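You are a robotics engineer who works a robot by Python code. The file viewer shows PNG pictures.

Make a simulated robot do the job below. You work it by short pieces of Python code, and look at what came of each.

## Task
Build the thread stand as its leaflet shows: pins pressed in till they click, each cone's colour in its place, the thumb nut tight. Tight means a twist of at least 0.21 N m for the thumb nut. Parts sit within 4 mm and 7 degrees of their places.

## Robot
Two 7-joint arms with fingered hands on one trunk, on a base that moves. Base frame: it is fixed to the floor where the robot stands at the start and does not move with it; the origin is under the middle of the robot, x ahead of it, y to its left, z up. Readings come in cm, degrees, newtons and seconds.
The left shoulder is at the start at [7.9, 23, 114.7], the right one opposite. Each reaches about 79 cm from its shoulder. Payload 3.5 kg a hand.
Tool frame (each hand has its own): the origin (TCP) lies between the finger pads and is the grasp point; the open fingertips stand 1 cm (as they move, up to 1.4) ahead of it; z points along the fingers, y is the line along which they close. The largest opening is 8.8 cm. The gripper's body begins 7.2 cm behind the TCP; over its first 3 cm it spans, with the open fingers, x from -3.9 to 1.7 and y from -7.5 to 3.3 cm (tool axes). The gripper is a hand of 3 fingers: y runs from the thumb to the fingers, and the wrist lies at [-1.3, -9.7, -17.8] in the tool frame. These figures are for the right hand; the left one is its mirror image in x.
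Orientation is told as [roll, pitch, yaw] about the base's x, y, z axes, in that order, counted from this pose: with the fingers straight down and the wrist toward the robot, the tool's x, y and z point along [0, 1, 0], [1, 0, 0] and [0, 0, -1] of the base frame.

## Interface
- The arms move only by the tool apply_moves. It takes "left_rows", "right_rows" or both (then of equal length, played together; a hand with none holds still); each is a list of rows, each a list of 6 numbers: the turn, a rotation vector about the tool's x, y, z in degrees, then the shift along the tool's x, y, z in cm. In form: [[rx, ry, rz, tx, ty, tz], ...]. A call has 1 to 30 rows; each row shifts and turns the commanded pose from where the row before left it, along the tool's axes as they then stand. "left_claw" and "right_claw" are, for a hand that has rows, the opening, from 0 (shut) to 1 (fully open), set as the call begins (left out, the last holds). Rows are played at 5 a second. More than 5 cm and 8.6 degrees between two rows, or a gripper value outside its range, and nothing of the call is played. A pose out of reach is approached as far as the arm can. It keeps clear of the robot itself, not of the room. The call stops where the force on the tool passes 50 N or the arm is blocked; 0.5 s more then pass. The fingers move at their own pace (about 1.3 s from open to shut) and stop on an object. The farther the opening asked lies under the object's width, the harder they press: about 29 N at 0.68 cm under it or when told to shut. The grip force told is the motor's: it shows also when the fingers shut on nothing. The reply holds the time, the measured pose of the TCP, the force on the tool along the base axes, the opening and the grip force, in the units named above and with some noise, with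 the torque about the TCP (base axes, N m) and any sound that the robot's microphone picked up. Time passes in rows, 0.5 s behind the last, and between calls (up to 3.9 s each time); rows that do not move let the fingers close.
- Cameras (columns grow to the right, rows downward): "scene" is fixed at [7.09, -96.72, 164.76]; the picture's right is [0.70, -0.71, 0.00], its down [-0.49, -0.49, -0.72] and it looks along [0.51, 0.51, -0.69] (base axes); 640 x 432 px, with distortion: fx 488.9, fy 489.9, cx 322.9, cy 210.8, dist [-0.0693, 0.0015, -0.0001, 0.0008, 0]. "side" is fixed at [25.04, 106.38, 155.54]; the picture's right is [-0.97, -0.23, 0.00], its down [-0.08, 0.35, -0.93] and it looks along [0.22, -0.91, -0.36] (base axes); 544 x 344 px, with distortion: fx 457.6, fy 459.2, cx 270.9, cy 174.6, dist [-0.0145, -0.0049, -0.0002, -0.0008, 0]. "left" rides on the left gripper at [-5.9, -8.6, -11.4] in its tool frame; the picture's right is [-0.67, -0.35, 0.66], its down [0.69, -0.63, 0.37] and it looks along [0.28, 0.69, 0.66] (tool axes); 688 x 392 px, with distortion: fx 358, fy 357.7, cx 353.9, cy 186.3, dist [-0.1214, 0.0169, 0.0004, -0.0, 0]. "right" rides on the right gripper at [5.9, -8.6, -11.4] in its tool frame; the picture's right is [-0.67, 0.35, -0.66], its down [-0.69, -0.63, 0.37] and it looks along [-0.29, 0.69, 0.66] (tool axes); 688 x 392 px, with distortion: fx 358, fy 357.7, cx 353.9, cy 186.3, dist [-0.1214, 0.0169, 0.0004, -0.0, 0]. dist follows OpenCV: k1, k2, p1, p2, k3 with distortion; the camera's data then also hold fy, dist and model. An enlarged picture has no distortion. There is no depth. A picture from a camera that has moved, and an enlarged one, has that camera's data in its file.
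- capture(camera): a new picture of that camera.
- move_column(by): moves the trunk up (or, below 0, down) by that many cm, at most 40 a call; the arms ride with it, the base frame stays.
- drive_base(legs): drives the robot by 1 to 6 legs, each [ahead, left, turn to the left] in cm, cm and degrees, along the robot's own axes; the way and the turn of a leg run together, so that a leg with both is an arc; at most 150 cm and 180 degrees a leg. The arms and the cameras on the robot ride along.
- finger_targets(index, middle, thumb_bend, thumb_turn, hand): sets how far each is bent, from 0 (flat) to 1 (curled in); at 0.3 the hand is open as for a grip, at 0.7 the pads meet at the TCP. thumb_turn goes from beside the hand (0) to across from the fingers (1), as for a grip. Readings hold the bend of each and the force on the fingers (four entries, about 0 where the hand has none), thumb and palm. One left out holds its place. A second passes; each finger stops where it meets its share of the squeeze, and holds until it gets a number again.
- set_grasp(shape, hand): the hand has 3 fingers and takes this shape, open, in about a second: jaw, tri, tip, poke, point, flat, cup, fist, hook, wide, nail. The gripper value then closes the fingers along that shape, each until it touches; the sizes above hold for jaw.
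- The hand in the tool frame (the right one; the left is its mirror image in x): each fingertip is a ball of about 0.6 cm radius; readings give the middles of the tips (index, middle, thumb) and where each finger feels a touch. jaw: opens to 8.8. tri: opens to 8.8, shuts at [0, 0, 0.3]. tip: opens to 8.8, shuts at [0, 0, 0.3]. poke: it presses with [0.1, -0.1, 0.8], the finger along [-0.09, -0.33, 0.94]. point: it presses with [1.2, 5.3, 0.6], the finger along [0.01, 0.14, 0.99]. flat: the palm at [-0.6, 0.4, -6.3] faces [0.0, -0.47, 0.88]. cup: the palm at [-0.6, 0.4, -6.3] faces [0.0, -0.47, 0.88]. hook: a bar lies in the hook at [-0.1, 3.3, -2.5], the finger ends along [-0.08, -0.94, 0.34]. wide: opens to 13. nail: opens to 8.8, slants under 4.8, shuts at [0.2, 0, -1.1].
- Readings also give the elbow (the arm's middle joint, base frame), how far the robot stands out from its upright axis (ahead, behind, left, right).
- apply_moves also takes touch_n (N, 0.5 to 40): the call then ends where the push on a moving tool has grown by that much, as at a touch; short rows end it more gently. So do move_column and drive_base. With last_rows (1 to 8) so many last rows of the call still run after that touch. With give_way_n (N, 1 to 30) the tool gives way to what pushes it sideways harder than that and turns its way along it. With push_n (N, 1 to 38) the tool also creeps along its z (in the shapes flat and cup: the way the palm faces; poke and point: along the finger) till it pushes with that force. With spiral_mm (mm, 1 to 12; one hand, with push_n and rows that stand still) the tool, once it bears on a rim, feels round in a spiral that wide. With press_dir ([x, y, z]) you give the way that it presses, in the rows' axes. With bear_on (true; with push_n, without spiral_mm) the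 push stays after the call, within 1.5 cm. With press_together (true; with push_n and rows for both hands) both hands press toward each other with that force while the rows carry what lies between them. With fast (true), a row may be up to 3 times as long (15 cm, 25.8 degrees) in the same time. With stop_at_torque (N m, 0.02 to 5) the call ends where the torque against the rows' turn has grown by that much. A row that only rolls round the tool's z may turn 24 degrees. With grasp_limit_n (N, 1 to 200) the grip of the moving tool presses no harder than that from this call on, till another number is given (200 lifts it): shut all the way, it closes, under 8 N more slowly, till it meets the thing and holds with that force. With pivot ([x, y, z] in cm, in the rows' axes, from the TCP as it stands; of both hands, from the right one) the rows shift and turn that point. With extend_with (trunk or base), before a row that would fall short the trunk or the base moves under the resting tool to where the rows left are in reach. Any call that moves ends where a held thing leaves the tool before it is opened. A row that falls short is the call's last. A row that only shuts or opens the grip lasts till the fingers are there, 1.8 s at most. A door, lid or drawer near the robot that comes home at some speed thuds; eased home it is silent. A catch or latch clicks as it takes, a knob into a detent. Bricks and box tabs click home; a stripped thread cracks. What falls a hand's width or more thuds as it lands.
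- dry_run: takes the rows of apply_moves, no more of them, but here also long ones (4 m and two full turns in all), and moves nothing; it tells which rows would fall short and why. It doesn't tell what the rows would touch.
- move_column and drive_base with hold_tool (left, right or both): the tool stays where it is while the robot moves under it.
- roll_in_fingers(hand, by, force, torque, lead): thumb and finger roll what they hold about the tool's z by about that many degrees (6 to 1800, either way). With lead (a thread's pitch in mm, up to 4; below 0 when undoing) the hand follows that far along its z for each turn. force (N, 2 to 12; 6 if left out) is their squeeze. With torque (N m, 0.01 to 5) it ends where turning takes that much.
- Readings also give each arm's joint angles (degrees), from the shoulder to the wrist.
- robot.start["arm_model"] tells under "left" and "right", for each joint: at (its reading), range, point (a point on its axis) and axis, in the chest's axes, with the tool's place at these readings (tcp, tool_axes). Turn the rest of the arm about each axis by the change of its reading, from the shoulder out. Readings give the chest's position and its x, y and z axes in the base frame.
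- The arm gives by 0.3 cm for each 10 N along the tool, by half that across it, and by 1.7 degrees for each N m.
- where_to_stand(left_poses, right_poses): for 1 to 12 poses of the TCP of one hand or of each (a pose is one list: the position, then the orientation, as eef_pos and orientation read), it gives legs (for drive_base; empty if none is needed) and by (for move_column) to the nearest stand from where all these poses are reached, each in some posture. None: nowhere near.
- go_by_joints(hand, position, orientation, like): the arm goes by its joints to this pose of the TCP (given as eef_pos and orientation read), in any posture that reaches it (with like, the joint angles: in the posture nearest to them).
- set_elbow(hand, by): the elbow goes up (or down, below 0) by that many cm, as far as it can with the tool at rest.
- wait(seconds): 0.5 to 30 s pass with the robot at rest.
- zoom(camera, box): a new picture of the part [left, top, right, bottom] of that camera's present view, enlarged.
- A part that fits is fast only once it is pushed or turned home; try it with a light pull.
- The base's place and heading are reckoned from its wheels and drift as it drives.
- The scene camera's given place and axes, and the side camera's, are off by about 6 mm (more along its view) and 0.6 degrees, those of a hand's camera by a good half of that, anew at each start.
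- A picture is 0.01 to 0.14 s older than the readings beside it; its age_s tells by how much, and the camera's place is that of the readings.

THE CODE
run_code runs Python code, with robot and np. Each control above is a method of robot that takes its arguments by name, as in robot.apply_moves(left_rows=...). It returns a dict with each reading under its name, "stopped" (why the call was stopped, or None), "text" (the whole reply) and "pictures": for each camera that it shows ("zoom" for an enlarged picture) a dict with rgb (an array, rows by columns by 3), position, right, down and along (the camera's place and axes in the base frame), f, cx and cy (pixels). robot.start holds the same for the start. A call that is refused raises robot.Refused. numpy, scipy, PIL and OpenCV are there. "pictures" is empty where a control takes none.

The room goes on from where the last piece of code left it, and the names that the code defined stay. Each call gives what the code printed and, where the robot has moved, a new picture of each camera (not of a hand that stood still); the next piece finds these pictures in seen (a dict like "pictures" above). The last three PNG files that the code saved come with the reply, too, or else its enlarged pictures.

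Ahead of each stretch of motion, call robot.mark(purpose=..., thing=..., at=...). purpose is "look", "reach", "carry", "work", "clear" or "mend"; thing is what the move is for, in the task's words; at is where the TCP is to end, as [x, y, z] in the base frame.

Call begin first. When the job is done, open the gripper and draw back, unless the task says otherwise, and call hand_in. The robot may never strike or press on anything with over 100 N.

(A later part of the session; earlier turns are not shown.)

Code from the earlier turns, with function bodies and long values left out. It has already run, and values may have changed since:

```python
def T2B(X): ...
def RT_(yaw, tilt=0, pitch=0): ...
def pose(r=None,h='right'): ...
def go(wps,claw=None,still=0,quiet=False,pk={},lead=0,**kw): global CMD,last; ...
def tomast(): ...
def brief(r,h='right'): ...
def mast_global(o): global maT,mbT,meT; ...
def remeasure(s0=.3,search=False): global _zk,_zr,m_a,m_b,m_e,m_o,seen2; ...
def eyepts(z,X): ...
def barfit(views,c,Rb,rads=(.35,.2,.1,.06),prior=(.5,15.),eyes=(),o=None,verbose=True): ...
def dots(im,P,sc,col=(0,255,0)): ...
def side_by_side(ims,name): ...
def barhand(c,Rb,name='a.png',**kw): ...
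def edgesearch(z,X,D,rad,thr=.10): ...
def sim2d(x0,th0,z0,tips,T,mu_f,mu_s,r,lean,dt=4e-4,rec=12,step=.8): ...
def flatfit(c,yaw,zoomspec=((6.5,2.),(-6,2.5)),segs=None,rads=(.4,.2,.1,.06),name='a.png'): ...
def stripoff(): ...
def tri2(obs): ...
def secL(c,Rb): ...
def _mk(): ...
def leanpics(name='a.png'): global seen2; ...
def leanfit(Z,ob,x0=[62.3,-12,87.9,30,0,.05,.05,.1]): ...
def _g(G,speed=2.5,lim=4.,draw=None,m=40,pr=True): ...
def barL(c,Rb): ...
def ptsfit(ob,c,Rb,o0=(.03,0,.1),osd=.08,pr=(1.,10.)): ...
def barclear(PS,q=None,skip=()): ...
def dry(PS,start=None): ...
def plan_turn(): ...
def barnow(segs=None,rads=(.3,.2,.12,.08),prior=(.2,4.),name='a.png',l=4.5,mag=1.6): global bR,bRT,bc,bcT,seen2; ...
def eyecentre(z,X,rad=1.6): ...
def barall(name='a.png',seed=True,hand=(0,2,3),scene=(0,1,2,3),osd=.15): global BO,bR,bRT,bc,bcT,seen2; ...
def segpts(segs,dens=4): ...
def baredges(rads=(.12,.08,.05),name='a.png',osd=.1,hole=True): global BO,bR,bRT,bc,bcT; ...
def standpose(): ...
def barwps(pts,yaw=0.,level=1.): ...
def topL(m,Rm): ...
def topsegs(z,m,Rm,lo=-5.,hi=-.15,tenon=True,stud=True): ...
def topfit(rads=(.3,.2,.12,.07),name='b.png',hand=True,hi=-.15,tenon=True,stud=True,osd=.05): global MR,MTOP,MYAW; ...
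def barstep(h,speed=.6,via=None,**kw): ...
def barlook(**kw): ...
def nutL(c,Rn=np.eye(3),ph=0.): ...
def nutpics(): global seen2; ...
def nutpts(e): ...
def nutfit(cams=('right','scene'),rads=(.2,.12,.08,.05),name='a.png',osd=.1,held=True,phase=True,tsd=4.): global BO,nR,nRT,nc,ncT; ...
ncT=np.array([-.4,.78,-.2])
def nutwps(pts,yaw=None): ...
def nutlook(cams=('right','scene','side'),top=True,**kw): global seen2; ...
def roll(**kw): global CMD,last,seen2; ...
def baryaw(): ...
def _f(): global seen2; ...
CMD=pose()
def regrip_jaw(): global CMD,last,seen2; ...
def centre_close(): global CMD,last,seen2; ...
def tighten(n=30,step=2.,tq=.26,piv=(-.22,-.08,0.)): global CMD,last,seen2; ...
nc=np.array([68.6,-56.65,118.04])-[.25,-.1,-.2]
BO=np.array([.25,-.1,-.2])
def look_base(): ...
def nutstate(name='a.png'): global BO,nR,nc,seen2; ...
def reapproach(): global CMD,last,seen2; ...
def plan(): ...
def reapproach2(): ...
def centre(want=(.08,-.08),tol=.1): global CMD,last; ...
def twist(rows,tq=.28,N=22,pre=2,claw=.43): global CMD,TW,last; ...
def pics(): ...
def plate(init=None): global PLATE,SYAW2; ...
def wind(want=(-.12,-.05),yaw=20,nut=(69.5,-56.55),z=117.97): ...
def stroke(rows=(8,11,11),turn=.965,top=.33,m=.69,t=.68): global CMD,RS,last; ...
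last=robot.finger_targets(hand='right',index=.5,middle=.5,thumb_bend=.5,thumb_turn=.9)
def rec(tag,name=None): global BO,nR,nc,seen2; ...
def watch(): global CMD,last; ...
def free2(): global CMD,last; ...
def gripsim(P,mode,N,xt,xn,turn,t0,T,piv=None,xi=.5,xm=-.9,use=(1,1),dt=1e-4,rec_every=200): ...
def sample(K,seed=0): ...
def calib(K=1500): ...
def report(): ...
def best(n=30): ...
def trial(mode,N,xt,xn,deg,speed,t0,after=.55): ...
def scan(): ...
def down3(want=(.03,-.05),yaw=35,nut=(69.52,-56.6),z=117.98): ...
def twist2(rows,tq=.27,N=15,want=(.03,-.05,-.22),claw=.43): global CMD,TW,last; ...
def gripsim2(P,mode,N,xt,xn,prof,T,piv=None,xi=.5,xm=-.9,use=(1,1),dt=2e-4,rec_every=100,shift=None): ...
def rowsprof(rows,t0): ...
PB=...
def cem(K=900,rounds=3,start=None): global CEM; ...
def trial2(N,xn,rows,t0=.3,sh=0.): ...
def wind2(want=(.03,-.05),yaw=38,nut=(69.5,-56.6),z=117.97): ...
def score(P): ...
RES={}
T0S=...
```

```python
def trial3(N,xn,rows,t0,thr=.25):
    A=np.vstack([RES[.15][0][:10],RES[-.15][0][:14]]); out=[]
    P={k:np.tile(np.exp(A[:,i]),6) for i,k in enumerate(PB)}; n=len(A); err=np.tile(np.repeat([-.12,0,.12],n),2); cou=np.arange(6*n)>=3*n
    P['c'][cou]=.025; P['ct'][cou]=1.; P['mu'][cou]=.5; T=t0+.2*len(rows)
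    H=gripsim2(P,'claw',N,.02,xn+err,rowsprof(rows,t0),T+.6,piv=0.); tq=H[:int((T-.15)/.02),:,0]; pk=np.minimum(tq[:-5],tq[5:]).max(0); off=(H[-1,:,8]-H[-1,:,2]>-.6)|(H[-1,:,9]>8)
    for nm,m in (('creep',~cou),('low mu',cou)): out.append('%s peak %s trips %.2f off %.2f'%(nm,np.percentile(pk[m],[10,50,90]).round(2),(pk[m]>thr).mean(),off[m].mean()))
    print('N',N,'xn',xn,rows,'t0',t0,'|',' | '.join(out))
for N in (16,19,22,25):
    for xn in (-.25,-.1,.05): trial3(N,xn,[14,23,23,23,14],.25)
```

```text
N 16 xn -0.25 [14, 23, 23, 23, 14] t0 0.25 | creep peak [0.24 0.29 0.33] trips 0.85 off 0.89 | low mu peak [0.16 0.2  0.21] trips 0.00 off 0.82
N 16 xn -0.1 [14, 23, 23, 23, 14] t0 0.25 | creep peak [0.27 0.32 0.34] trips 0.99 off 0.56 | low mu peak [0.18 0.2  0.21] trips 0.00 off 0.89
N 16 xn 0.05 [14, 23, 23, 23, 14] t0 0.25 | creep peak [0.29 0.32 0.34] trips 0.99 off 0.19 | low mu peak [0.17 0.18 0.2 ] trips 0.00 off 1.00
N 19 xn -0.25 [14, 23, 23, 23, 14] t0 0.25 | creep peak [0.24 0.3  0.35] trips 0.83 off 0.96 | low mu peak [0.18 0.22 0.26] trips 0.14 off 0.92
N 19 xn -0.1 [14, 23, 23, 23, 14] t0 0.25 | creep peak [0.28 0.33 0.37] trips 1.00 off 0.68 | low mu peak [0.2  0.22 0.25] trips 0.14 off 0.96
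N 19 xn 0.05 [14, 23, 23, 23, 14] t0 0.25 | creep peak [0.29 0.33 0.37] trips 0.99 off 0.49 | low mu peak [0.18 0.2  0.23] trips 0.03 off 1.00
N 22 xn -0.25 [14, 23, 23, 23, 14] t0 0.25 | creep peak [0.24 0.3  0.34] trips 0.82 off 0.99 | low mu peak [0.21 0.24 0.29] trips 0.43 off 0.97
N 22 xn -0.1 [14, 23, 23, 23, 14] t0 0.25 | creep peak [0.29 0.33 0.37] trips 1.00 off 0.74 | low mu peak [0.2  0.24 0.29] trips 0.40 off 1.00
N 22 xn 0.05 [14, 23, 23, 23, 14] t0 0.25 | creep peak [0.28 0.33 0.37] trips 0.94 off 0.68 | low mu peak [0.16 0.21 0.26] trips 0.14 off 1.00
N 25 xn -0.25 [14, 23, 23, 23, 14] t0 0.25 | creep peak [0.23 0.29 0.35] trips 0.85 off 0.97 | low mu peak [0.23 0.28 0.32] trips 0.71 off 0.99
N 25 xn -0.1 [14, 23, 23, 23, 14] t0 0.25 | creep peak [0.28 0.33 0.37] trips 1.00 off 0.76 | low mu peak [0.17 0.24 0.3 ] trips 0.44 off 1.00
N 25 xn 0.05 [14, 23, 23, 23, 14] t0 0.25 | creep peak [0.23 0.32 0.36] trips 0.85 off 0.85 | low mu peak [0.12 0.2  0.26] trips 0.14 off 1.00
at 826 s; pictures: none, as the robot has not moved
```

```python
def twist3(rows,tq=.25,N=16.5,want=(.07,-.05,-.22),claw=.43,pre=2):
    global last,CMD,TW
    d=ncT-np.array(want); robot.mark(purpose='work',thing='thumb nut',at=list(map(float,T2B(pose()[0]))))
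    TW=robot.apply_moves(right_rows=[[0,0,0]+[float(a) for a in d]]+[[0.]*6]*pre+[[0,0,float(a),0,0,0] for a in rows],right_claw=0.,grasp_limit_n=N,stop_at_torque=tq)
    last=robot.apply_moves(right_rows=[[0.]*6],right_claw=claw)
    brief(TW); brief(last); CMD=pose()
    print([l for l in TW['text'].split('\n') if not l.startswith(('left_','right_','chest','stands','robot x','trunk','clock'))])
    nutstate(); baryaw(); print('z %.3f'%(nc+BO)[2])
wind2(want=(.07,-.05),yaw=38,nut=(69.5,-56.6),z=118.)
if np.abs(ncT-[.07,-.05,-.22]).max()<.3: twist3([14,23,23,23,14])
```

```text
rows 14 miss [-0.11 -0.06 -0.14] [-0.   0.5  0.3]
t 829.5 stop None | T [ 69.47 -56.69 117.86] ori [ 0.3  0.4 38.3] F [-0.26 -0.59  0.3 ] M [0.   0.02 0.  ] gap 3.81 grip 0.0
   tips [[0.52, 2.44, 0.31], [-1.05, 2.49, 0.39], [0.03, -2.49, 0.13]] ff [0.0, 0.0, 0.1, 0.1, 0.0, 0.0] touch None
   q [58.7, 84.9, -19.1, 56.6, 142.1, -114.9, -8.3] meanF None
nut in tool [ 0.11  0.11 -0.4 ] | fixed cams [ 69.64 -56.54 118.04] lean deg [-0.1 -0.2] offset [ 0.16  0.01 -0.25] inliers 174
nut phase 6.0
t 831.5 stop None | T [ 69.31 -56.81 118.51] ori [  0.1  -0.2 -59.2] F [-1.61 -4.05  5.7 ] M [-0.02 -0.03 -0.03] gap 1.34 grip 13.0
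   tips [[0.57, 1.1, 0.24], [-0.87, 0.57, -0.05], [-0.29, -0.53, -0.04]] ff [10.8, 0.0, 0.0, 0.1, 7.1, 0.0] touch [[0.66, 1.03, 0.65], None, [-0.05, -0.7, 0.65]]
   q [66.2, 92.1, -38.1, 88.4, 104.3, -120.7, 108.6] meanF None
t 833.6 stop None | T [ 69.44 -56.83 118.49] ori [  0.   -0.4 -59.4] F [0.07 0.12 0.2 ] M [-0.02 -0.01 -0.02] gap 3.94 grip 0.0
   tips [[0.46, 2.45, 0.33], [-0.87, 2.51, 0.26], [0.02, -2.55, 0.23]] ff [0.1, 0.1, 0.0, 0.0, 0.0, 0.1] touch None
   q [66.2, 92.3, -38.1, 88.4, 104.1, -120.5, 108.6] meanF [-1.17 -0.67  0.74]
["right joints allow a turn about the tool's z of: [40.0, -120.0]"]
nut in tool [ 0.39 -0.35  0.27] | fixed cams [ 69.58 -56.59 118.04] lean deg [-0.1 -0.8] offset [-0.13 -0.1  -0.21] inliers 166
nut phase 1.0
bar yaw 0.06 (stand 3.50) [[69.52, -44.44], [69.51, -61.66], [69.55, -68.78]]
z 118.039
at 834 s; pictures: scene, right, side, b.png, a.png
```

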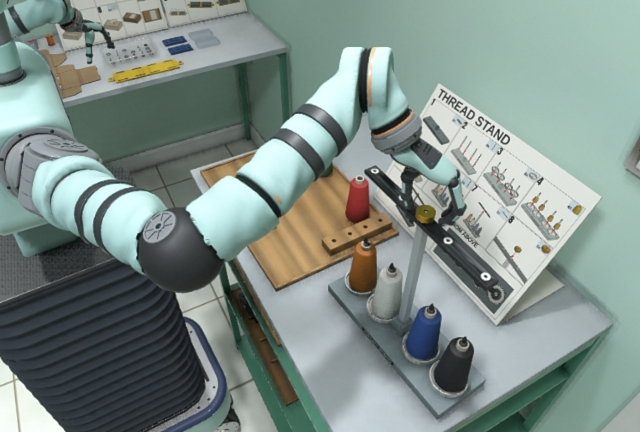

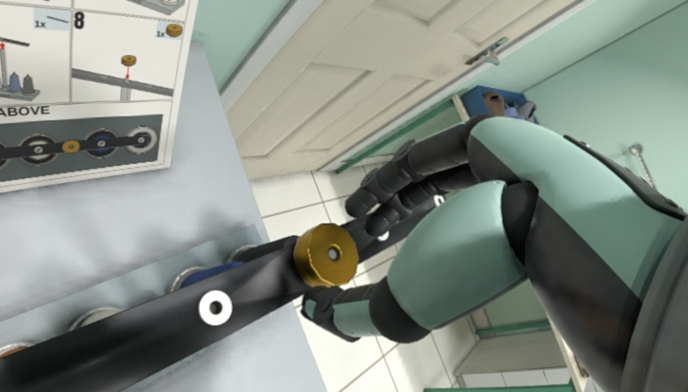

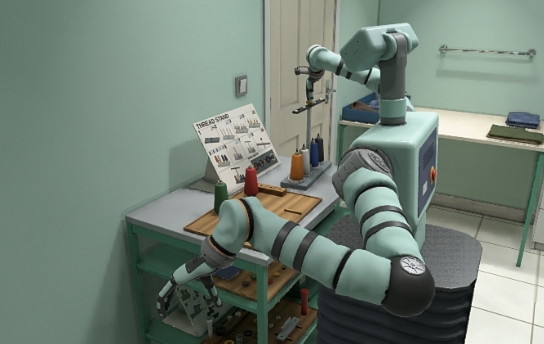

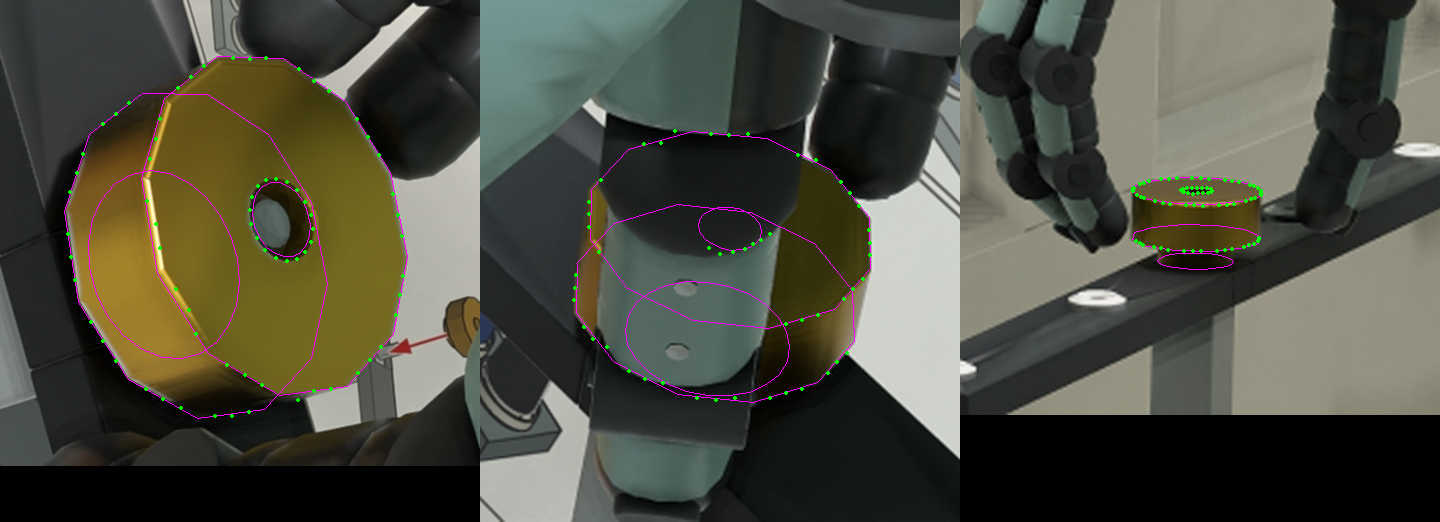

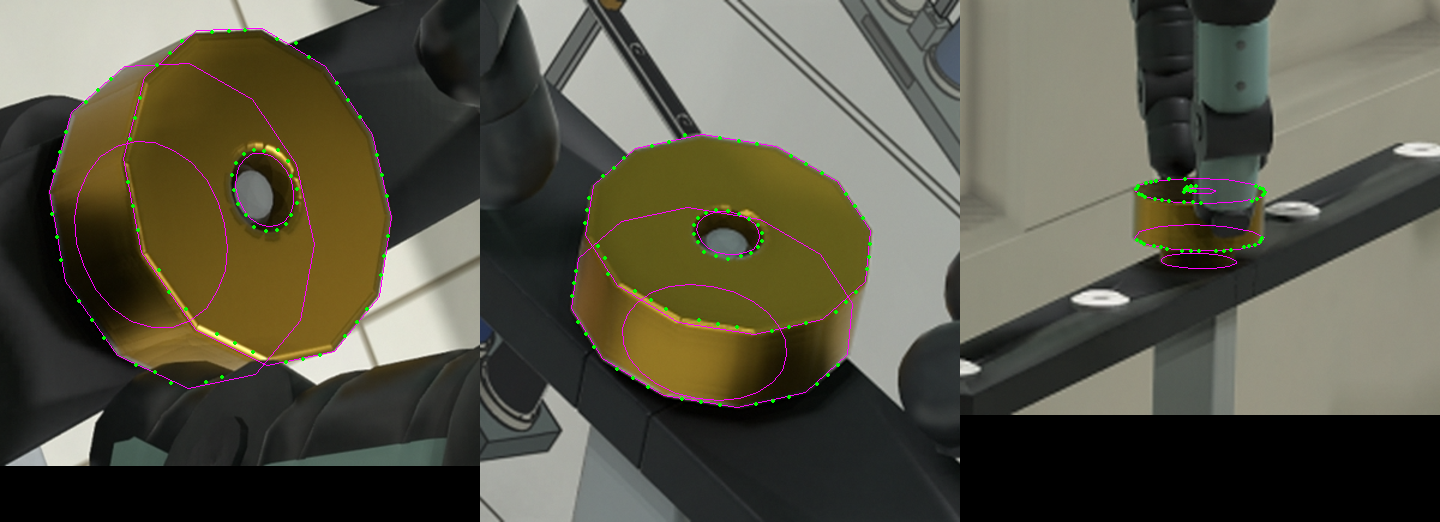

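```python
W_=(-.02,-.05,-.36)
wind2(want=W_[:2],yaw=36,nut=(69.5,-56.58),z=117.88)
if np.abs(ncT-W_).max()<.3: twist3([14,23,20,6,2],tq=.25,N=20,want=W_)
```

```text
rows 16 miss [ 0.19  0.11 -0.3 ] [0.6 0.5 0.6]
t 837.3 stop None | T [ 69.72 -56.43 117.58] ori [ 0.8  0.  36.6] F [ 0.08 -0.29  0.2 ] M [-0.01  0.02  0.  ] gap 3.93 grip 0.1
   tips [[0.46, 2.45, 0.33], [-0.87, 2.51, 0.26], [0.02, -2.55, 0.23]] ff [0.1, 0.0, 0.0, 0.0, 0.1, 0.1] touch None
   q [57.8, 85.6, -20.0, 58.3, 141.6, -111.9, -7.5] meanF None
nut in tool [-0.03 -0.39 -0.58] | fixed cams [ 69.61 -56.58 118.04] lean deg [ 0.  -0.1] offset [ 0.06 -0.   -0.21] inliers 168
nut phase 1.2
at 837 s; pictures: scene, right, side, b.png
```

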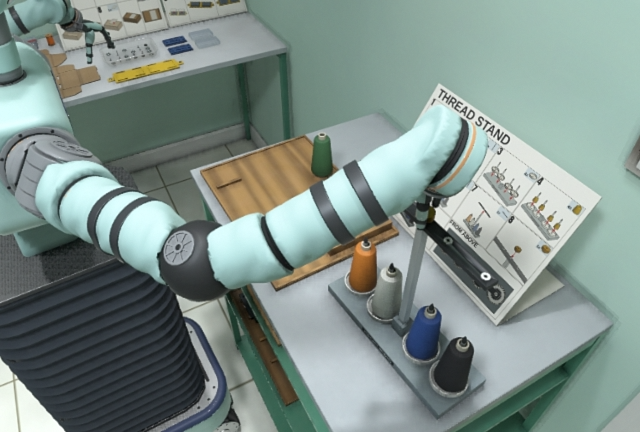

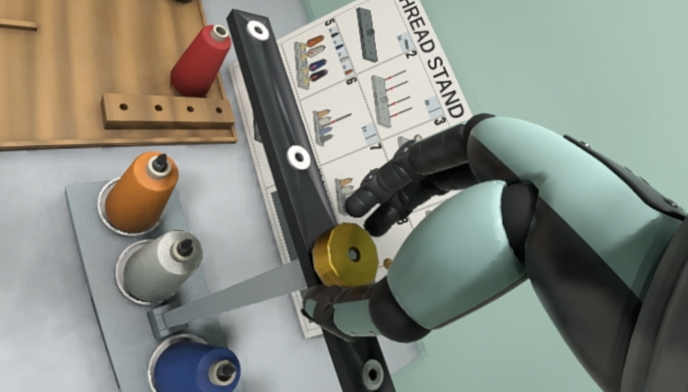

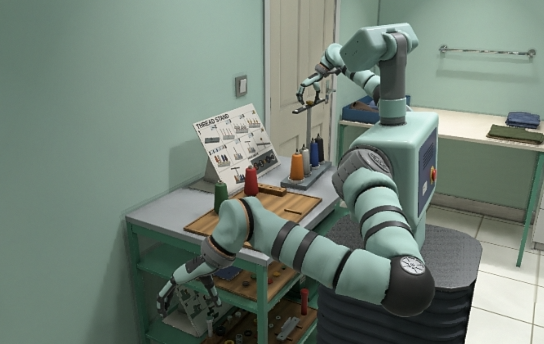

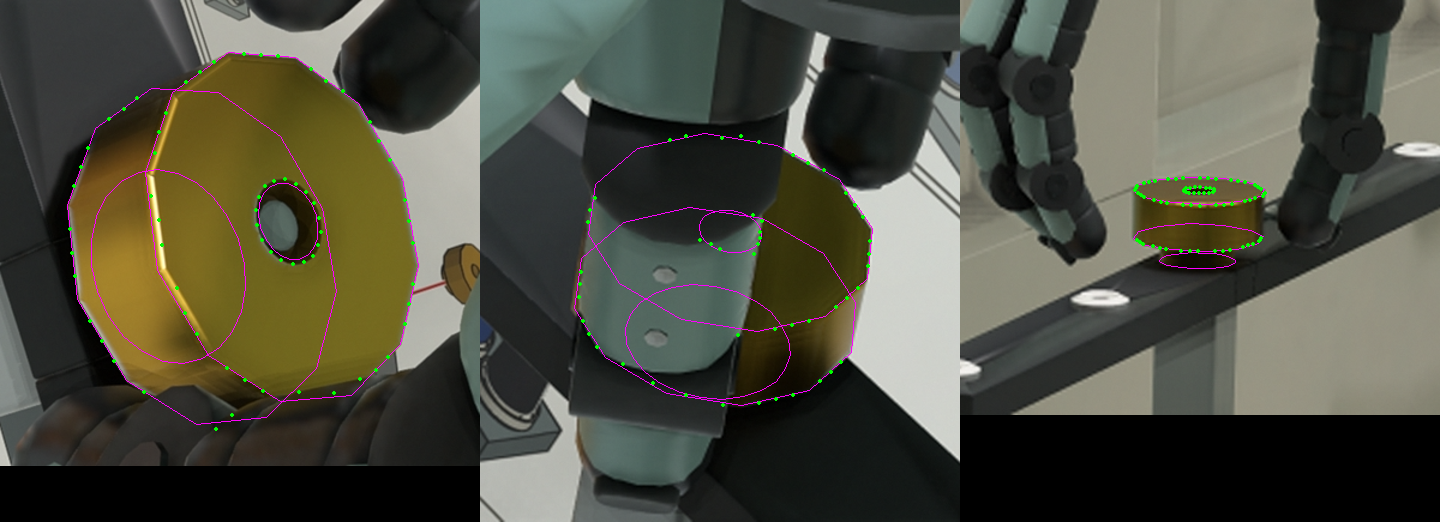

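```python
twist3([14,23,20,6,2],tq=.25,N=20,want=(-.02,-.08,-.48))
```

```text
t 839.4 stop None | T [ 69.8  -56.37 117.78] ori [  0.3   0.5 -28.7] F [ 6.18  0.51 -0.5 ] M [ 0.07 -0.02  0.  ] gap 1.33 grip 20.0
   tips [[0.4, 0.47, -0.04], [-0.97, 0.97, 0.18], [0.65, -0.28, -0.24]] ff [0.1, 6.6, 0.0, 0.0, 0.0, 0.0] touch [None, [-1.0, 0.65, 0.17], None]
   q [52.8, 98.8, -28.9, 88.5, 106.7, -92.8, 65.9] meanF None
t 841.2 stop None | T [ 69.79 -56.36 117.5 ] ori [  0.3   0.6 -28.8] F [-0.05  0.19  0.4 ] M [0.   0.   0.01] gap 3.85 grip 0.2
   tips [[0.48, 2.5, 0.22], [-0.89, 2.47, 0.28], [0.05, -2.52, 0.29]] ff [0.0, 0.0, 0.0, 0.0, 0.1, 0.0] touch None
   q [53.0, 98.5, -28.9, 88.2, 106.7, -93.2, 65.9] meanF [3.31 0.16 0.7 ]
["right joints allow a turn about the tool's z of: [80.0, -90.0]"]
nut in tool [-0.03 -0.12 -0.61] | fixed cams [ 69.61 -56.57 118.04] lean deg [ 0.  -0.6] offset [-0.06 -0.05 -0.25] inliers 166
nut phase 1.9
bar yaw 0.15 (stand 3.50) [[69.54, -44.42], [69.58, -61.61], [69.6, -68.77]]
z 118.037
at 842 s; pictures: scene, right, side, a.png
```

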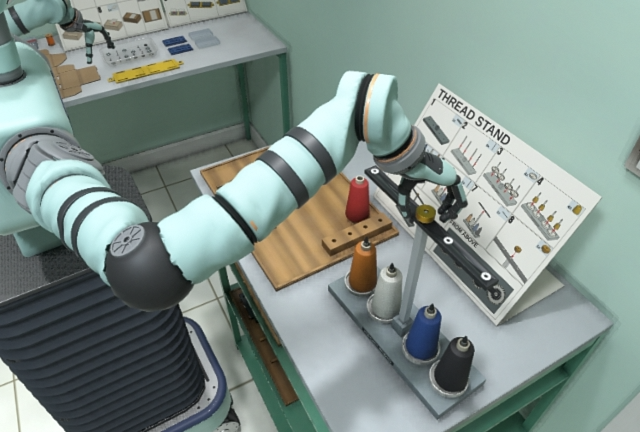

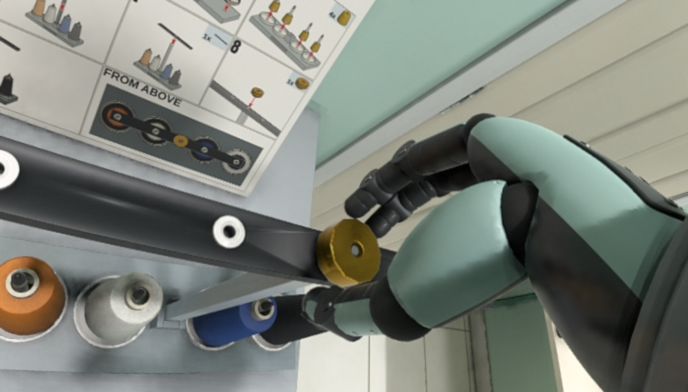

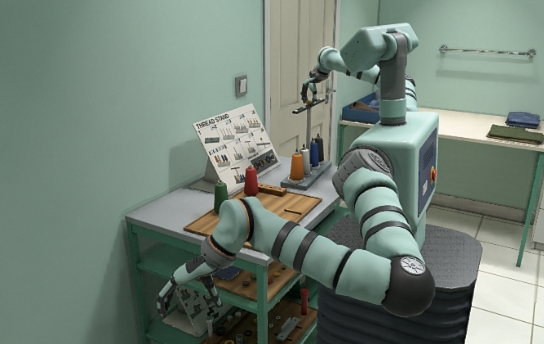

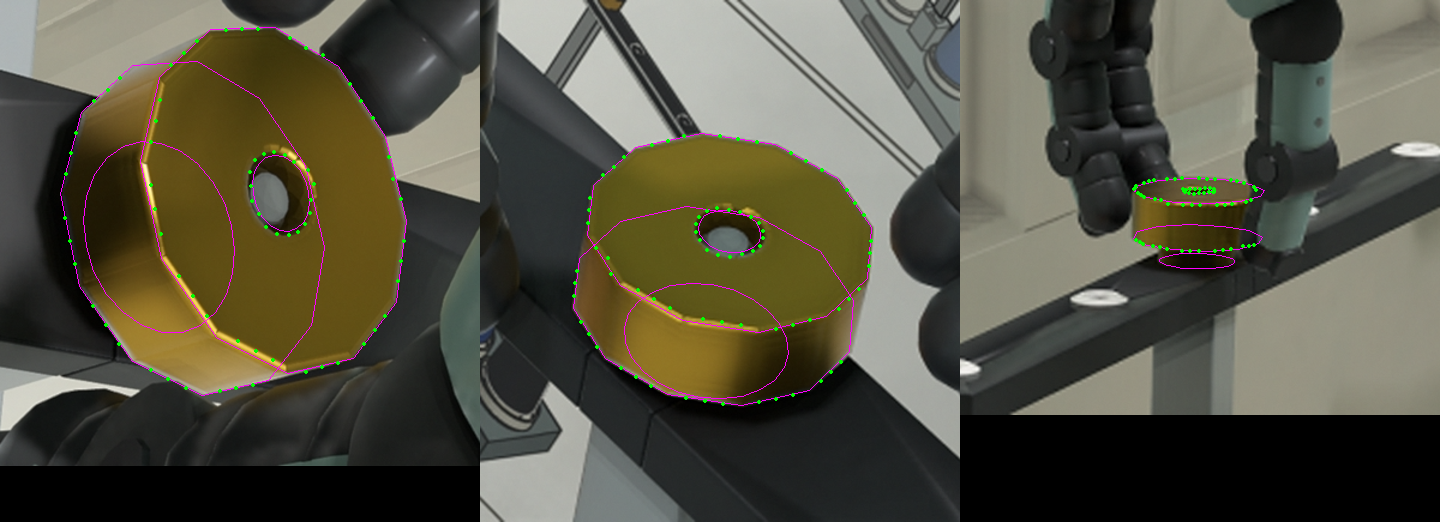

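```python
wind2(want=(.10,-.06),yaw=38,nut=(69.46,-56.6),z=117.92)
```

```text
rows 12 miss [-0.34 -0.06  0.19] [0.1 0.1 0.2]
t 844.5 stop None | T [ 69.23 -56.7  118.11] ori [ 0.1  0.  38.2] F [ 0.23 -0.46 -0.1 ] M [-0.02  0.   -0.02] gap 3.8 grip 0.1
   tips [[0.48, 2.5, 0.22], [-0.89, 2.47, 0.28], [0.05, -2.52, 0.29]] ff [0.0, 0.0, 0.0, 0.0, 0.0, 0.1] touch None
   q [58.7, 86.2, -20.5, 57.4, 143.2, -113.7, -8.7] meanF None
nut in tool [-0.02  0.18 -0.06] | fixed cams [ 69.64 -56.58 118.04] lean deg [ 0.  -0.2] offset [ 0.17  0.08 -0.23] inliers 174
nut phase 1.5
at 844 s; pictures: scene, right, side, b.png
```

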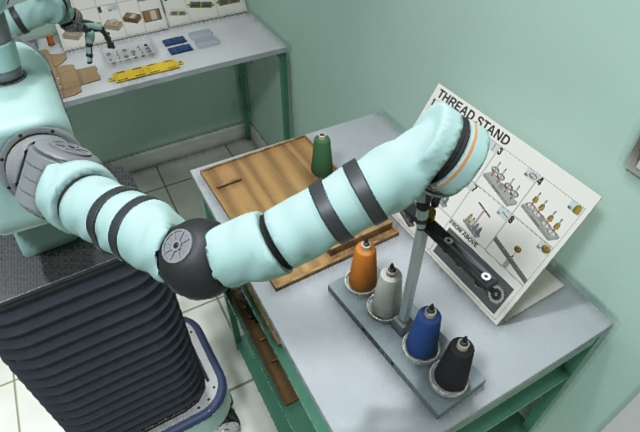

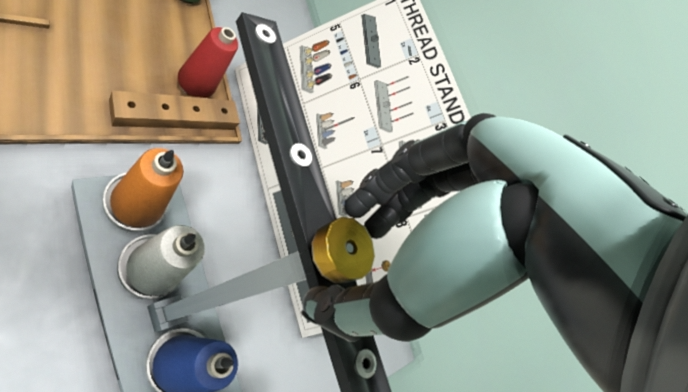

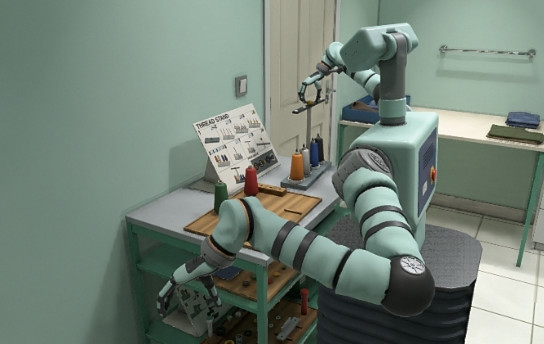

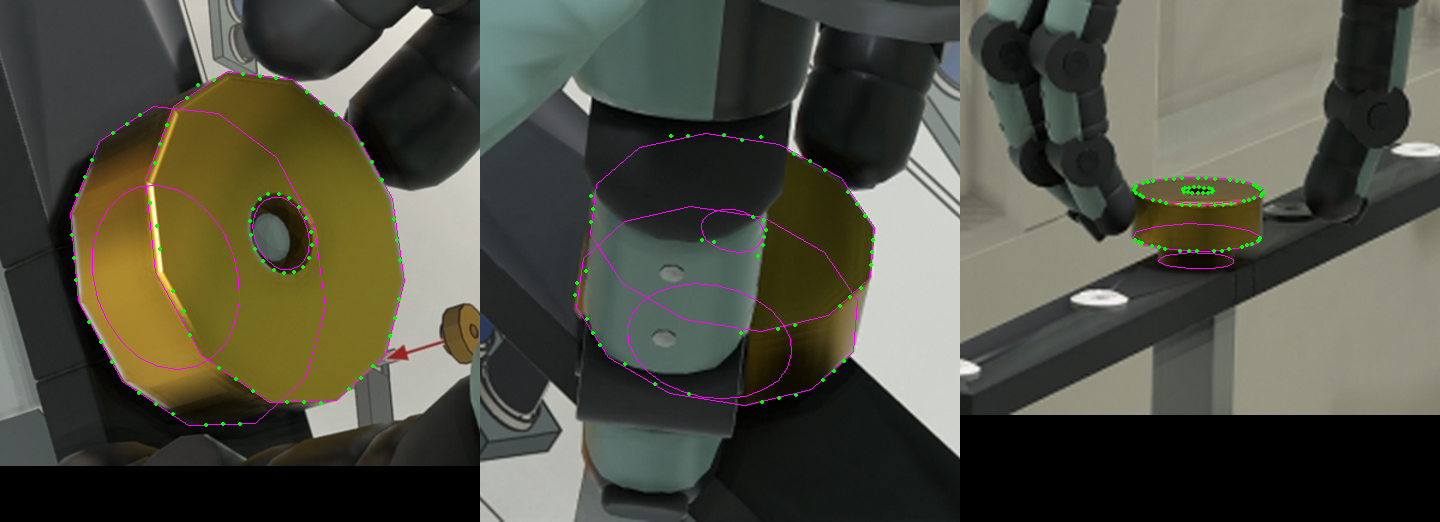

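```python
import inspect
def gripsim3(P,mode,N,xt,xn,prof,T,piv=None,xi=.5,xm=-.9,use=(1,1),dt=2.5e-4,rec_every=80,shift=None,dl=None):
    K=len(P['c']); one=np.ones(K); dl=P['dl'] if dl is None else dl
    x0=np.stack([xi*one,xm*one,xt*one],1); n0=np.stack([xn*one,0*one],1); pv=n0.copy() if piv is None else np.stack([piv*one,0*one],1)
    R0_=P['R0'][:,None]; sg=np.array([1,1,-1.]); use=np.array([use[0],use[1],1.])
    X=x0.copy(); Y=sg*np.sqrt(np.maximum(R0_**2-(X-n0[:,:1])**2,.3))
    if mode=='claw': yy=(Y[:,:2]*use[:2]).max(1); Y[:,0]=yy; Y[:,1]=yy
    Ya=Y.copy(); n=n0.copy(); rest=n0.copy(); V=np.zeros((K,3,2)); vn=np.zeros((K,2)); m=.015; H=[]
    k=np.stack([P['kf'],P['kf'],P['kt']],1); fr=P['fr'][:,None]; b=P['b'][:,None]; w=0.; cc=np.stack([P['c'],P['c'],P['c']*P['ct']],1); mu=P['mu'][:,None]; kc=P['kc'][:,None]; sat=P['sat'][:,None]; ks=P['ks'][:,None]; sv=0.
    for s in range(int(T/dt)):
        t=s*dt; w+=(np.radians(prof(t))-w)*dt/.1
        dx=X-n[:,:1]; dy=Y-n[:,1:]; d=np.hypot(dx,dy); ex,ey=dx/d,dy/d; pen=np.maximum(R0_-d,0)*use
        rvx=V[...,0]-vn[:,:1]; rvy=V[...,1]-vn[:,1:]; fn=np.maximum(kc*pen-(pen>0)*1.5*(rvx*ex+rvy*ey),0)
        tx,ty=-ey,ex; vs=rvx*tx+rvy*ty+w*1.3; ft=np.clip(vs/cc,-mu*fn,mu*fn)
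        Fx=fn*ex-ft*tx; Fy=fn*ey-ft*ty; sp=ks*(Ya-Y); Nn=N*np.clip((t-dl)/.2,0,1)
        if mode=='claw':
            va=np.clip((-(sp[:,:2]*use[:2]).sum(1)-Nn)*.6,-3.3,3.3); Ya[:,0]+=va*dt; Ya[:,1]+=va*dt; Ya[:,2]+=np.clip((Nn-sp[:,2])*.6,-3.3,3.3)*dt
        else:
            sh=np.array([.5,.5,use[:2].sum()/2])*Nn[:,None]; Ya+=np.clip((-sg*sh-sp)*.6,-3.3,3.3)*dt*use
        lat=np.clip(k*(x0-X),-sat,sat)-b*V[...,0]-fr*np.tanh(V[...,0]/.3)
        V[...,0]+=(Fx+lat)/m*dt; V[...,1]+=(Fy+sp-1.*V[...,1])/m*dt; X+=V[...,0]*dt; Y+=V[...,1]*dt
        r=rest-pv; rest=rest+w*dt*np.stack([r[:,1],-r[:,0]],1)
        if shift: sv+=(shift(t)-sv)*dt/.1; rest[:,0]-=sv*dt; pv[:,0]-=sv*dt
        dn=n-rest; q=np.hypot(*dn.T)+1e-9; fm=(1.5*q+P['km']*np.maximum(q-P['pl'],0))/q
        vn+=(-np.stack([Fx.sum(1),Fy.sum(1)],1)-fm[:,None]*dn-.3*vn)/m*dt; n+=vn*dt
        if s%rec_every==0: H.append(np.c_[ft.sum(1)*.013,n,X,Y,fm*q,np.hypot(fn,ft)])
    return np.array(H)
PB=dict(c=(.03,.25),ct=(.7,2.2),mu=(.4,1.2),kf=(7,45),kt=(7,45),fr=(.8,5),b=(.2,5),sat=(8,40),R0=(1.72,2.),kc=(45,130),km=(6,30),pl=(.15,.5),ks=(10,60),dl=(.3,.85),**{k:(.6,1.6) for k in ('d1','d4','d5','d6','d7','d8','d9','d10')})
def score(P):
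    E={}; dd=lambda k:np.log(P[k])*.45; E['pr']=sum((dd(k)/.09)**2 for k in PB if k[0]=='d' and k!='dl'); ov=lambda p,l:(np.maximum(p-l,0)/.012)**2
    pk=lambda H,T=9:np.minimum(H[:int(T/.02),:,0][:-4],H[:int(T/.02),:,0][4:]).max(0); off=lambda h:(h[:,8]-h[:,2]>-.6)
    h=gripsim3(P,'claw',24,.1,-.1+dd('d1'),lambda t:0,1.,xi=.16,use=(1,0),dl=0*P['dl'])[-1]; E['e1']=(((h[:,1]+.5)/.2)**2+((h[:,9]-5.5)/2.5)**2)*.5
    H=gripsim3(P,'claw',21,.02,.17+dd('d4'),rowsprof([7,10,10,10,10],.55),1.85,piv=0.); h=H[-1]; p4=pk(H)
    E['e4']=((h[:,0]-.11)/.028)**2+((h[:,3]-.99)/.15)**2+((h[:,5]+.58)/.15)**2+((h[:,1]-.1)/.15)**2+((h[:,4]+.9)/.2)**2+ov(pk(H,1.4),.28)
    H=gripsim3(P,'ft',25,.3,-.3+dd('d5'),rowsprof([8,11,11],1.25),2.15,xm=-.9,use=(0,1)); a,h=H[50],H[-1]; E['e5']=((a[:,0]-.09)/.03)**2+((h[:,0]-.09)/.03)**2+((h[:,5]-h[:,4]-1.22)/.25)**2
    H=gripsim3(P,'ft',22,1.15,.35+dd('d6'),rowsprof([6,6],1.35),2.1,xm=-1.,xi=.55); a,h=H[48],H[-1]; p6=pk(H); E['e6']=((a[:,0]-.18)/.03)**2+((a[:,5]-a[:,1]-1.05)/.2)**2+(~off(h))*4
    H=gripsim3(P,'claw',14.,.02,.05+dd('d7'),rowsprof([10,16,16,16,14],.55),1.8,piv=0.); h=H[-1]; p7=pk(H)
    E['e7']=((h[:,0]-.21)/.028)**2+((h[:,3]-.51)/.25)**2+((h[:,5]+.42)/.15)**2+((h[:,1]+.75)/.2)**2+((h[:,9]-5)/2)**2+ov(pk(H,1.4),.27)
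    H=gripsim3(P,'claw',14.,.02,.07+dd('d8'),rowsprof([14,23,23,23],.55),1.65,piv=0.); h=H[-1]; p8=pk(H)
    E['e8']=((h[:,0]-.18)/.028)**2+((h[:,3]-.69)/.2)**2+((h[:,5]+.43)/.15)**2+((h[:,1]+.34)/.15)**2+((h[:,9]-1.9)/1.5)**2+ov(pk(H,1.2),.27)
    H=gripsim3(P,'claw',15.5,.02,.12+dd('d9'),rowsprof([14,23,23,23,14],.75),1.6,piv=0.); p9=pk(H); E['e9']=ov(p9,.26)*.5
    H=gripsim3(P,'claw',19,.02,.0+dd('d10'),rowsprof([14,23,20,6,2],.75),2.05,piv=0.); p10=pk(H); E['e10']=ov(pk(H,1.6),.25)+(~off(H[-1]))*5
    E['ord']=(ov(p7,p4)+ov(p8,p4)+ov(p6,p4))*.25+ov(p4,p9-.01)*.5+ov(p10,p9)*.5
    return E,dict(p4=p4,p6=p6,p7=p7,p8=p8,p9=p9,p10=p10)
cem(K=700,rounds=4)
```

```text
0 26s [ 61.1 112.6 147.6]
1 25s [61.1 81.  99.4]
2 27s [57.1 64.4 74.2]
3 25s [46.6 54.8 61.2]
46.6 {'pr': 11.1, 'e1': 1.6, 'e4': 1.6, 'e5': 0.1, 'e6': 1.6, 'e7': 15.2, 'e8': 7.5, 'e9': 0.0, 'e10': 5.0, 'ord': 2.8} {'p4': 0.2, 'p6': 0.17, 'p7': 0.19, 'p8': 0.19, 'p9': 0.2, 'p10': 0.23} {'c': 0.07, 'ct': 0.89, 'mu': 0.52, 'kf': 17.97, 'kt': 17.23, 'fr': 3.08, 'b': 0.43, 'sat': 35.54, 'R0': 1.78, 'kc': 94.58, 'km': 16.05, 'pl': 0.2, 'ks': 38.88, 'dl': 0.7, 'd1': 0.83, 'd4': 0.72, 'd5': 1.03, 'd6': 0.75, 'd7': 0.7, 'd8': 0.75, 'd9': 0.93, 'd10': 1.08}
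46.7 {'pr': 9.0, 'e1': 3.5, 'e4': 2.0, 'e5': 0.2, 'e6': 9.8, 'e7': 7.3, 'e8': 6.3, 'e9': 0.0, 'e10': 5.0, 'ord': 3.6} {'p4': 0.19, 'p6': 0.2, 'p7': 0.19, 'p8': 0.19, 'p9': 0.22, 'p10': 0.25} {'c': 0.03, 'ct': 1.01, 'mu': 0.5, 'kf': 35.61, 'kt': 18.04, 'fr': 2.36, 'b': 0.88, 'sat': 34.45, 'R0': 1.96, 'kc': 57.56, 'km': 16.63, 'pl': 0.17, 'ks': 32.47, 'dl': 0.77, 'd1': 0.87, 'd4': 1.12, 'd5': 1.12, 'd6': 0.8, 'd7': 0.71, 'd8': 0.78, 'd9': 0.77, 'd10': 0.89}
48.3 {'pr': 16.2, 'e1': 3.3, 'e4': 3.7, 'e5': 0.5, 'e6': 1.0, 'e7': 5.4, 'e8': 1.8, 'e9': 0.0, 'e10': 2.0, 'ord': 14.3} {'p4': 0.23, 'p6': 0.22, 'p7': 0.19, 'p8': 0.2, 'p9': 0.21, 'p10': 0.27} {'c': 0.03, 'ct': 0.84, 'mu': 0.53, 'kf': 45.0, 'kt': 22.26, 'fr': 1.53, 'b': 0.92, 'sat': 27.57, 'R0': 1.9, 'kc': 68.58, 'km': 11.56, 'pl': 0.22, 'ks': 53.1, 'dl': 0.65, 'd1': 0.86, 'd4': 1.07, 'd5': 1.15, 'd6': 0.81, 'd7': 0.67, 'd8': 0.78, 'd9': 0.77, 'd10': 0.6}
49.9 {'pr': 19.2, 'e1': 2.4, 'e4': 0.4, 'e5': 1.2, 'e6': 4.3, 'e7': 10.5, 'e8': 3.8, 'e9': 0.0, 'e10': 5.0, 'ord': 3.1} {'p4': 0.25, 'p6': 0.23, 'p7': 0.2, 'p8': 0.2, 'p9': 0.23, 'p10': 0.23} {'c': 0.04, 'ct': 1.26, 'mu': 0.53, 'kf': 37.3, 'kt': 19.65, 'fr': 3.14, 'b': 0.79, 'sat': 12.87, 'R0': 1.72, 'kc': 115.51, 'km': 25.96, 'pl': 0.27, 'ks': 44.4, 'dl': 0.77, 'd1': 0.78, 'd4': 0.97, 'd5': 1.6, 'd6': 0.98, 'd7': 0.66, 'd8': 0.89, 'd9': 0.82, 'd10': 0.6}
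51.2 {'pr': 7.9, 'e1': 6.3, 'e4': 2.1, 'e5': 0.1, 'e6': 3.2, 'e7': 12.5, 'e8': 7.5, 'e9': 0.0, 'e10': 5.0, 'ord': 6.5} {'p4': 0.19, 'p6': 0.2, 'p7': 0.18, 'p8': 0.18, 'p9': 0.17, 'p10': 0.19} {'c': 0.03, 'ct': 1.29, 'mu': 0.47, 'kf': 22.67, 'kt': 13.6, 'fr': 3.38, 'b': 0.2, 'sat': 37.96, 'R0': 1.86, 'kc': 80.14, 'km': 30.0, 'pl': 0.3, 'ks': 37.57, 'dl': 0.71, 'd1': 1.46, 'd4': 0.89, 'd5': 1.05, 'd6': 0.98, 'd7': 0.79, 'd8': 0.77, 'd9': 1.01, 'd10': 1.2}
52.8 {'pr': 19.8, 'e1': 3.3, 'e4': 15.6, 'e5': 0.2, 'e6': 0.7, 'e7': 4.2, 'e8': 0.9, 'e9': 0.0, 'e10': 6.1, 'ord': 1.9} {'p4': 0.24, 'p6': 0.21, 'p7': 0.22, 'p8': 0.22, 'p9': 0.24, 'p10': 0.26} {'c': 0.04, 'ct': 0.73, 'mu': 0.58, 'kf': 45.0, 'kt': 19.6, 'fr': 1.13, 'b': 4.21, 'sat': 9.74, 'R0': 1.92, 'kc': 67.01, 'km': 18.74, 'pl': 0.25, 'ks': 44.77, 'dl': 0.53, 'd1': 0.88, 'd4': 0.98, 'd5': 1.17, 'd6': 0.74, 'd7': 0.6, 'd8': 0.78, 'd9': 0.76, 'd10': 0.6}
at 844 s; pictures: none, as the robot has not moved
```

```python
cem(K=700,rounds=6,start=CEM[0])
```

```text
0 25s [40.3 47.6 53.2]
1 25s [36.3 40.5 45.5]
2 25s [33.7 36.6 40.2]
3 27s [31.4 33.8 36.7]
4 26s [29.  31.7 33.9]
5 25s [26.8 29.6 31.4]
26.8 {'pr': 5.1, 'e1': 3.9, 'e4': 2.4, 'e5': 0.0, 'e6': 3.6, 'e7': 7.6, 'e8': 2.8, 'e9': 0.0, 'e10': 0.0, 'ord': 1.4} {'p4': 0.21, 'p6': 0.16, 'p7': 0.2, 'p8': 0.2, 'p9': 0.21, 'p10': 0.22} {'c': 0.05, 'ct': 0.85, 'mu': 0.54, 'kf': 29.11, 'kt': 19.09, 'fr': 3.05, 'b': 1.76, 'sat': 22.02, 'R0': 1.88, 'kc': 45.0, 'km': 26.9, 'pl': 0.36, 'ks': 47.86, 'dl': 0.53, 'd1': 1.06, 'd4': 0.95, 'd5': 1.11, 'd6': 1.07, 'd7': 0.79, 'd8': 0.94, 'd9': 0.83, 'd10': 1.35}
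27.4 {'pr': 4.5, 'e1': 4.4, 'e4': 5.5, 'e5': 0.1, 'e6': 3.0, 'e7': 6.5, 'e8': 1.6, 'e9': 0.0, 'e10': 0.0, 'ord': 1.8} {'p4': 0.2, 'p6': 0.17, 'p7': 0.19, 'p8': 0.2, 'p9': 0.19, 'p10': 0.21} {'c': 0.04, 'ct': 0.78, 'mu': 0.53, 'kf': 34.54, 'kt': 17.36, 'fr': 3.05, 'b': 1.55, 'sat': 18.75, 'R0': 1.87, 'kc': 45.0, 'km': 30.0, 'pl': 0.38, 'ks': 49.83, 'dl': 0.53, 'd1': 1.11, 'd4': 1.05, 'd5': 1.12, 'd6': 1.03, 'd7': 0.75, 'd8': 0.95, 'd9': 0.9, 'd10': 1.27}
27.4 {'pr': 5.9, 'e1': 4.7, 'e4': 2.1, 'e5': 0.3, 'e6': 1.9, 'e7': 8.4, 'e8': 2.5, 'e9': 0.0, 'e10': 0.0, 'ord': 1.6} {'p4': 0.21, 'p6': 0.2, 'p7': 0.2, 'p8': 0.21, 'p9': 0.2, 'p10': 0.21} {'c': 0.05, 'ct': 0.7, 'mu': 0.55, 'kf': 30.48, 'kt': 17.71, 'fr': 3.36, 'b': 1.19, 'sat': 40.0, 'R0': 1.83, 'kc': 49.71, 'km': 18.7, 'pl': 0.36, 'ks': 60.0, 'dl': 0.64, 'd1': 1.21, 'd4': 1.01, 'd5': 1.06, 'd6': 0.92, 'd7': 0.83, 'd8': 1.04, 'd9': 0.96, 'd10': 1.48}
27.6 {'pr': 7.9, 'e1': 3.8, 'e4': 1.7, 'e5': 0.1, 'e6': 1.5, 'e7': 8.2, 'e8': 2.7, 'e9': 0.0, 'e10': 0.0, 'ord': 1.7} {'p4': 0.21, 'p6': 0.24, 'p7': 0.21, 'p8': 0.22, 'p9': 0.22, 'p10': 0.21} {'c': 0.06, 'ct': 0.87, 'mu': 0.56, 'kf': 24.82, 'kt': 18.65, 'fr': 3.23, 'b': 1.28, 'sat': 40.0, 'R0': 1.88, 'kc': 52.69, 'km': 15.38, 'pl': 0.28, 'ks': 41.67, 'dl': 0.61, 'd1': 1.09, 'd4': 0.96, 'd5': 0.96, 'd6': 0.86, 'd7': 0.83, 'd8': 0.98, 'd9': 0.81, 'd10': 1.56}
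28.3 {'pr': 4.3, 'e1': 4.2, 'e4': 2.3, 'e5': 0.0, 'e6': 3.4, 'e7': 6.1, 'e8': 4.4, 'e9': 0.0, 'e10': 0.0, 'ord': 3.6} {'p4': 0.21, 'p6': 0.17, 'p7': 0.2, 'p8': 0.2, 'p9': 0.2, 'p10': 0.22} {'c': 0.04, 'ct': 0.8, 'mu': 0.53, 'kf': 31.6, 'kt': 18.76, 'fr': 3.0, 'b': 1.39, 'sat': 19.03, 'R0': 1.88, 'kc': 45.45, 'km': 30.0, 'pl': 0.37, 'ks': 45.36, 'dl': 0.53, 'd1': 1.06, 'd4': 0.95, 'd5': 1.08, 'd6': 1.07, 'd7': 0.76, 'd8': 0.88, 'd9': 0.89, 'd10': 1.24}
28.9 {'pr': 5.8, 'e1': 4.6, 'e4': 2.5, 'e5': 0.2, 'e6': 2.6, 'e7': 9.5, 'e8': 3.0, 'e9': 0.0, 'e10': 0.0, 'ord': 0.6} {'p4': 0.23, 'p6': 0.17, 'p7': 0.21, 'p8': 0.21, 'p9': 0.23, 'p10': 0.24} {'c': 0.05, 'ct': 0.95, 'mu': 0.57, 'kf': 24.44, 'kt': 22.05, 'fr': 3.47, 'b': 1.65, 'sat': 37.11, 'R0': 1.84, 'kc': 49.53, 'km': 19.66, 'pl': 0.28, 'ks': 48.98, 'dl': 0.61, 'd1': 1.19, 'd4': 0.94, 'd5': 1.04, 'd6': 0.99, 'd7': 0.83, 'd8': 1.0, 'd9': 0.78, 'd10': 1.37}
at 844 s; pictures: none, as the robot has not moved
```

```python
ENS=CEM[0].copy()
def grid(mode,combos,rows,t0,T,shift=None,dl=None,n=12,piv=None,show_=True,use=(1,1)):
    """combos: (N,xt,xn)"""
    A=ENS[:n]; errs=np.array([-.14,-.05,.05,.14]); m=n*len(errs); nC=len(combos)
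    P={k:np.tile(np.exp(A[:,i]),len(errs)*nC) for i,k in enumerate(PB)}; err=np.tile(np.repeat(errs,n),nC); Cb=np.repeat(np.array(combos,float),m,0)
    H=gripsim3(P,mode,Cb[:,0],Cb[:,1],Cb[:,2]+err,rowsprof(rows,t0),T,piv=Cb[:,2] if piv is None else piv,shift=shift,dl=None if dl is None else P['dl']+dl,use=use)
    tq=H[:,:,0]; pk=np.minimum(tq[:-4],tq[4:]).max(0).reshape(nC,m); off=(H[-1,:,8]-H[-1,:,2]>-.6).reshape(nC,m); side=H[:,:,9].max(0).reshape(nC,m)
    for i,c in enumerate(combos): print(mode,c,'peak',np.percentile(pk[i],[10,50,90]).round(3),'P>.25 %.2f'%(pk[i]>.25).mean(),'off %.2f'%off[i].mean(),'side %.1f'%np.median(side[i]))
print('A plain, 2 rows to shut')
grid('claw',[(N,.02,x) for N in (17,19,22,25) for x in (-.2,-.1,0.,.1)],[14,23,20],.55,1.9,piv=0.)
print('B hand follows 0.5 toward -x while shutting and turning')
grid('claw',[(N,.02,x) for N in (19,22,25) for x in (-.3,-.2,-.1,0.)],[14,23,20],.75,2.1,shift=lambda t:-1.25 if .65<t<1.05 else 0.)
print('C thumb offset')
grid('ft',[(N,xt,x) for N in (22,25) for xt,x in ((.4,0.),(.4,.15),(.7,.15),(.7,.3),(1.,.3),(1.,.45))],[14,20],1.25,2.4,dl=.3)
```

```text
A plain, 2 rows to shut
claw (17, 0.02, -0.2) peak [0.17 0.19 0.23] P>.25 0.00 off 0.08 side 11.5
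claw (17, 0.02, -0.1) peak [0.18 0.21 0.24] P>.25 0.02 off 0.00 side 8.5
claw (17, 0.02, 0.0) peak [0.2  0.22 0.24] P>.25 0.02 off 0.00 side 3.6
claw (17, 0.02, 0.1) peak [0.17 0.21 0.24] P>.25 0.04 off 0.00 side 2.5
claw (19, 0.02, -0.2) peak [0.17 0.2  0.26] P>.25 0.17 off 0.35 side 12.5
claw (19, 0.02, -0.1) peak [0.19 0.23 0.26] P>.25 0.19 off 0.08 side 8.6
claw (19, 0.02, 0.0) peak [0.21 0.23 0.26] P>.25 0.19 off 0.00 side 1.6
claw (19, 0.02, 0.1) peak [0.18 0.23 0.26] P>.25 0.21 off 0.00 side 1.3
claw (22, 0.02, -0.2) peak [0.17 0.21 0.3 ] P>.25 0.40 off 0.52 side 15.2
claw (22, 0.02, -0.1) peak [0.2  0.26 0.3 ] P>.25 0.60 off 0.27 side 0.5
claw (22, 0.02, 0.0) peak [0.23 0.26 0.3 ] P>.25 0.65 off 0.00 side 0.4
claw (22, 0.02, 0.1) peak [0.2  0.25 0.28] P>.25 0.44 off 0.08 side 0.4
claw (25, 0.02, -0.2) peak [0.18 0.28 0.33] P>.25 0.60 off 0.46 side 9.4
claw (25, 0.02, -0.1) peak [0.23 0.29 0.34] P>.25 0.83 off 0.19 side 0.4
claw (25, 0.02, 0.0) peak [0.24 0.28 0.33] P>.25 0.77 off 0.06 side 0.4
claw (25, 0.02, 0.1) peak [0.2  0.25 0.3 ] P>.25 0.50 off 0.31 side 0.4
B hand follows 0.5 toward -x while shutting and turning
claw (19, 0.02, -0.3) peak [0.24 0.27 0.28] P>.25 0.77 off 0.12 side 5.2
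claw (19, 0.02, -0.2) peak [0.24 0.26 0.29] P>.25 0.69 off 0.00 side 2.1
claw (19, 0.02, -0.1) peak [0.22 0.25 0.27] P>.25 0.44 off 0.00 side 1.7
claw (19, 0.02, 0.0) peak [0.2  0.23 0.26] P>.25 0.21 off 0.02 side 1.5
claw (22, 0.02, -0.3) peak [0.24 0.29 0.32] P>.25 0.85 off 0.25 side 3.2
claw (22, 0.02, -0.2) peak [0.26 0.29 0.34] P>.25 0.92 off 0.00 side 2.2
claw (22, 0.02, -0.1) peak [0.24 0.27 0.31] P>.25 0.75 off 0.02 side 1.9
claw (22, 0.02, 0.0) peak [0.21 0.25 0.28] P>.25 0.48 off 0.23 side 2.0
claw (25, 0.02, -0.3) peak [0.26 0.31 0.37] P>.25 0.92 off 0.25 side 2.8
claw (25, 0.02, -0.2) peak [0.27 0.31 0.36] P>.25 0.98 off 0.02 side 2.5
claw (25, 0.02, -0.1) peak [0.25 0.28 0.33] P>.25 0.85 off 0.27 side 2.2
claw (25, 0.02, 0.0) peak [0.22 0.26 0.3 ] P>.25 0.56 off 0.52 side 2.5
C thumb offset
ft (22, 0.4, 0.0) peak [0.2  0.26 0.31] P>.25 0.62 off 0.35 side 5.4
ft (22, 0.4, 0.15) peak [0.2  0.27 0.31] P>.25 0.54 off 0.00 side 3.6
ft (22, 0.7, 0.15) peak [0.19 0.24 0.3 ] P>.25 0.40 off 0.50 side 13.9
ft (22, 0.7, 0.3) peak [0.19 0.25 0.29] P>.25 0.50 off 0.15 side 10.8
ft (22, 1.0, 0.3) peak [0.17 0.23 0.28] P>.25 0.31 off 0.50 side 14.9
ft (22, 1.0, 0.45) peak [0.22 0.24 0.28] P>.25 0.46 off 0.25 side 11.2
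ft (25, 0.4, 0.0) peak [0.22 0.29 0.33] P>.25 0.75 off 0.29 side 2.5
ft (25, 0.4, 0.15) peak [0.21 0.29 0.33] P>.25 0.67 off 0.00 side 2.9
ft (25, 0.7, 0.15) peak [0.21 0.28 0.33] P>.25 0.75 off 0.50 side 15.8
ft (25, 0.7, 0.3) peak [0.22 0.28 0.34] P>.25 0.60 off 0.00 side 11.7
ft (25, 1.0, 0.3) peak [0.19 0.27 0.31] P>.25 0.75 off 0.56 side 16.8
ft (25, 1.0, 0.45) peak [0.25 0.28 0.34] P>.25 0.90 off 0.23 side 12.2
at 844 s; pictures: none, as the robot has not moved
```

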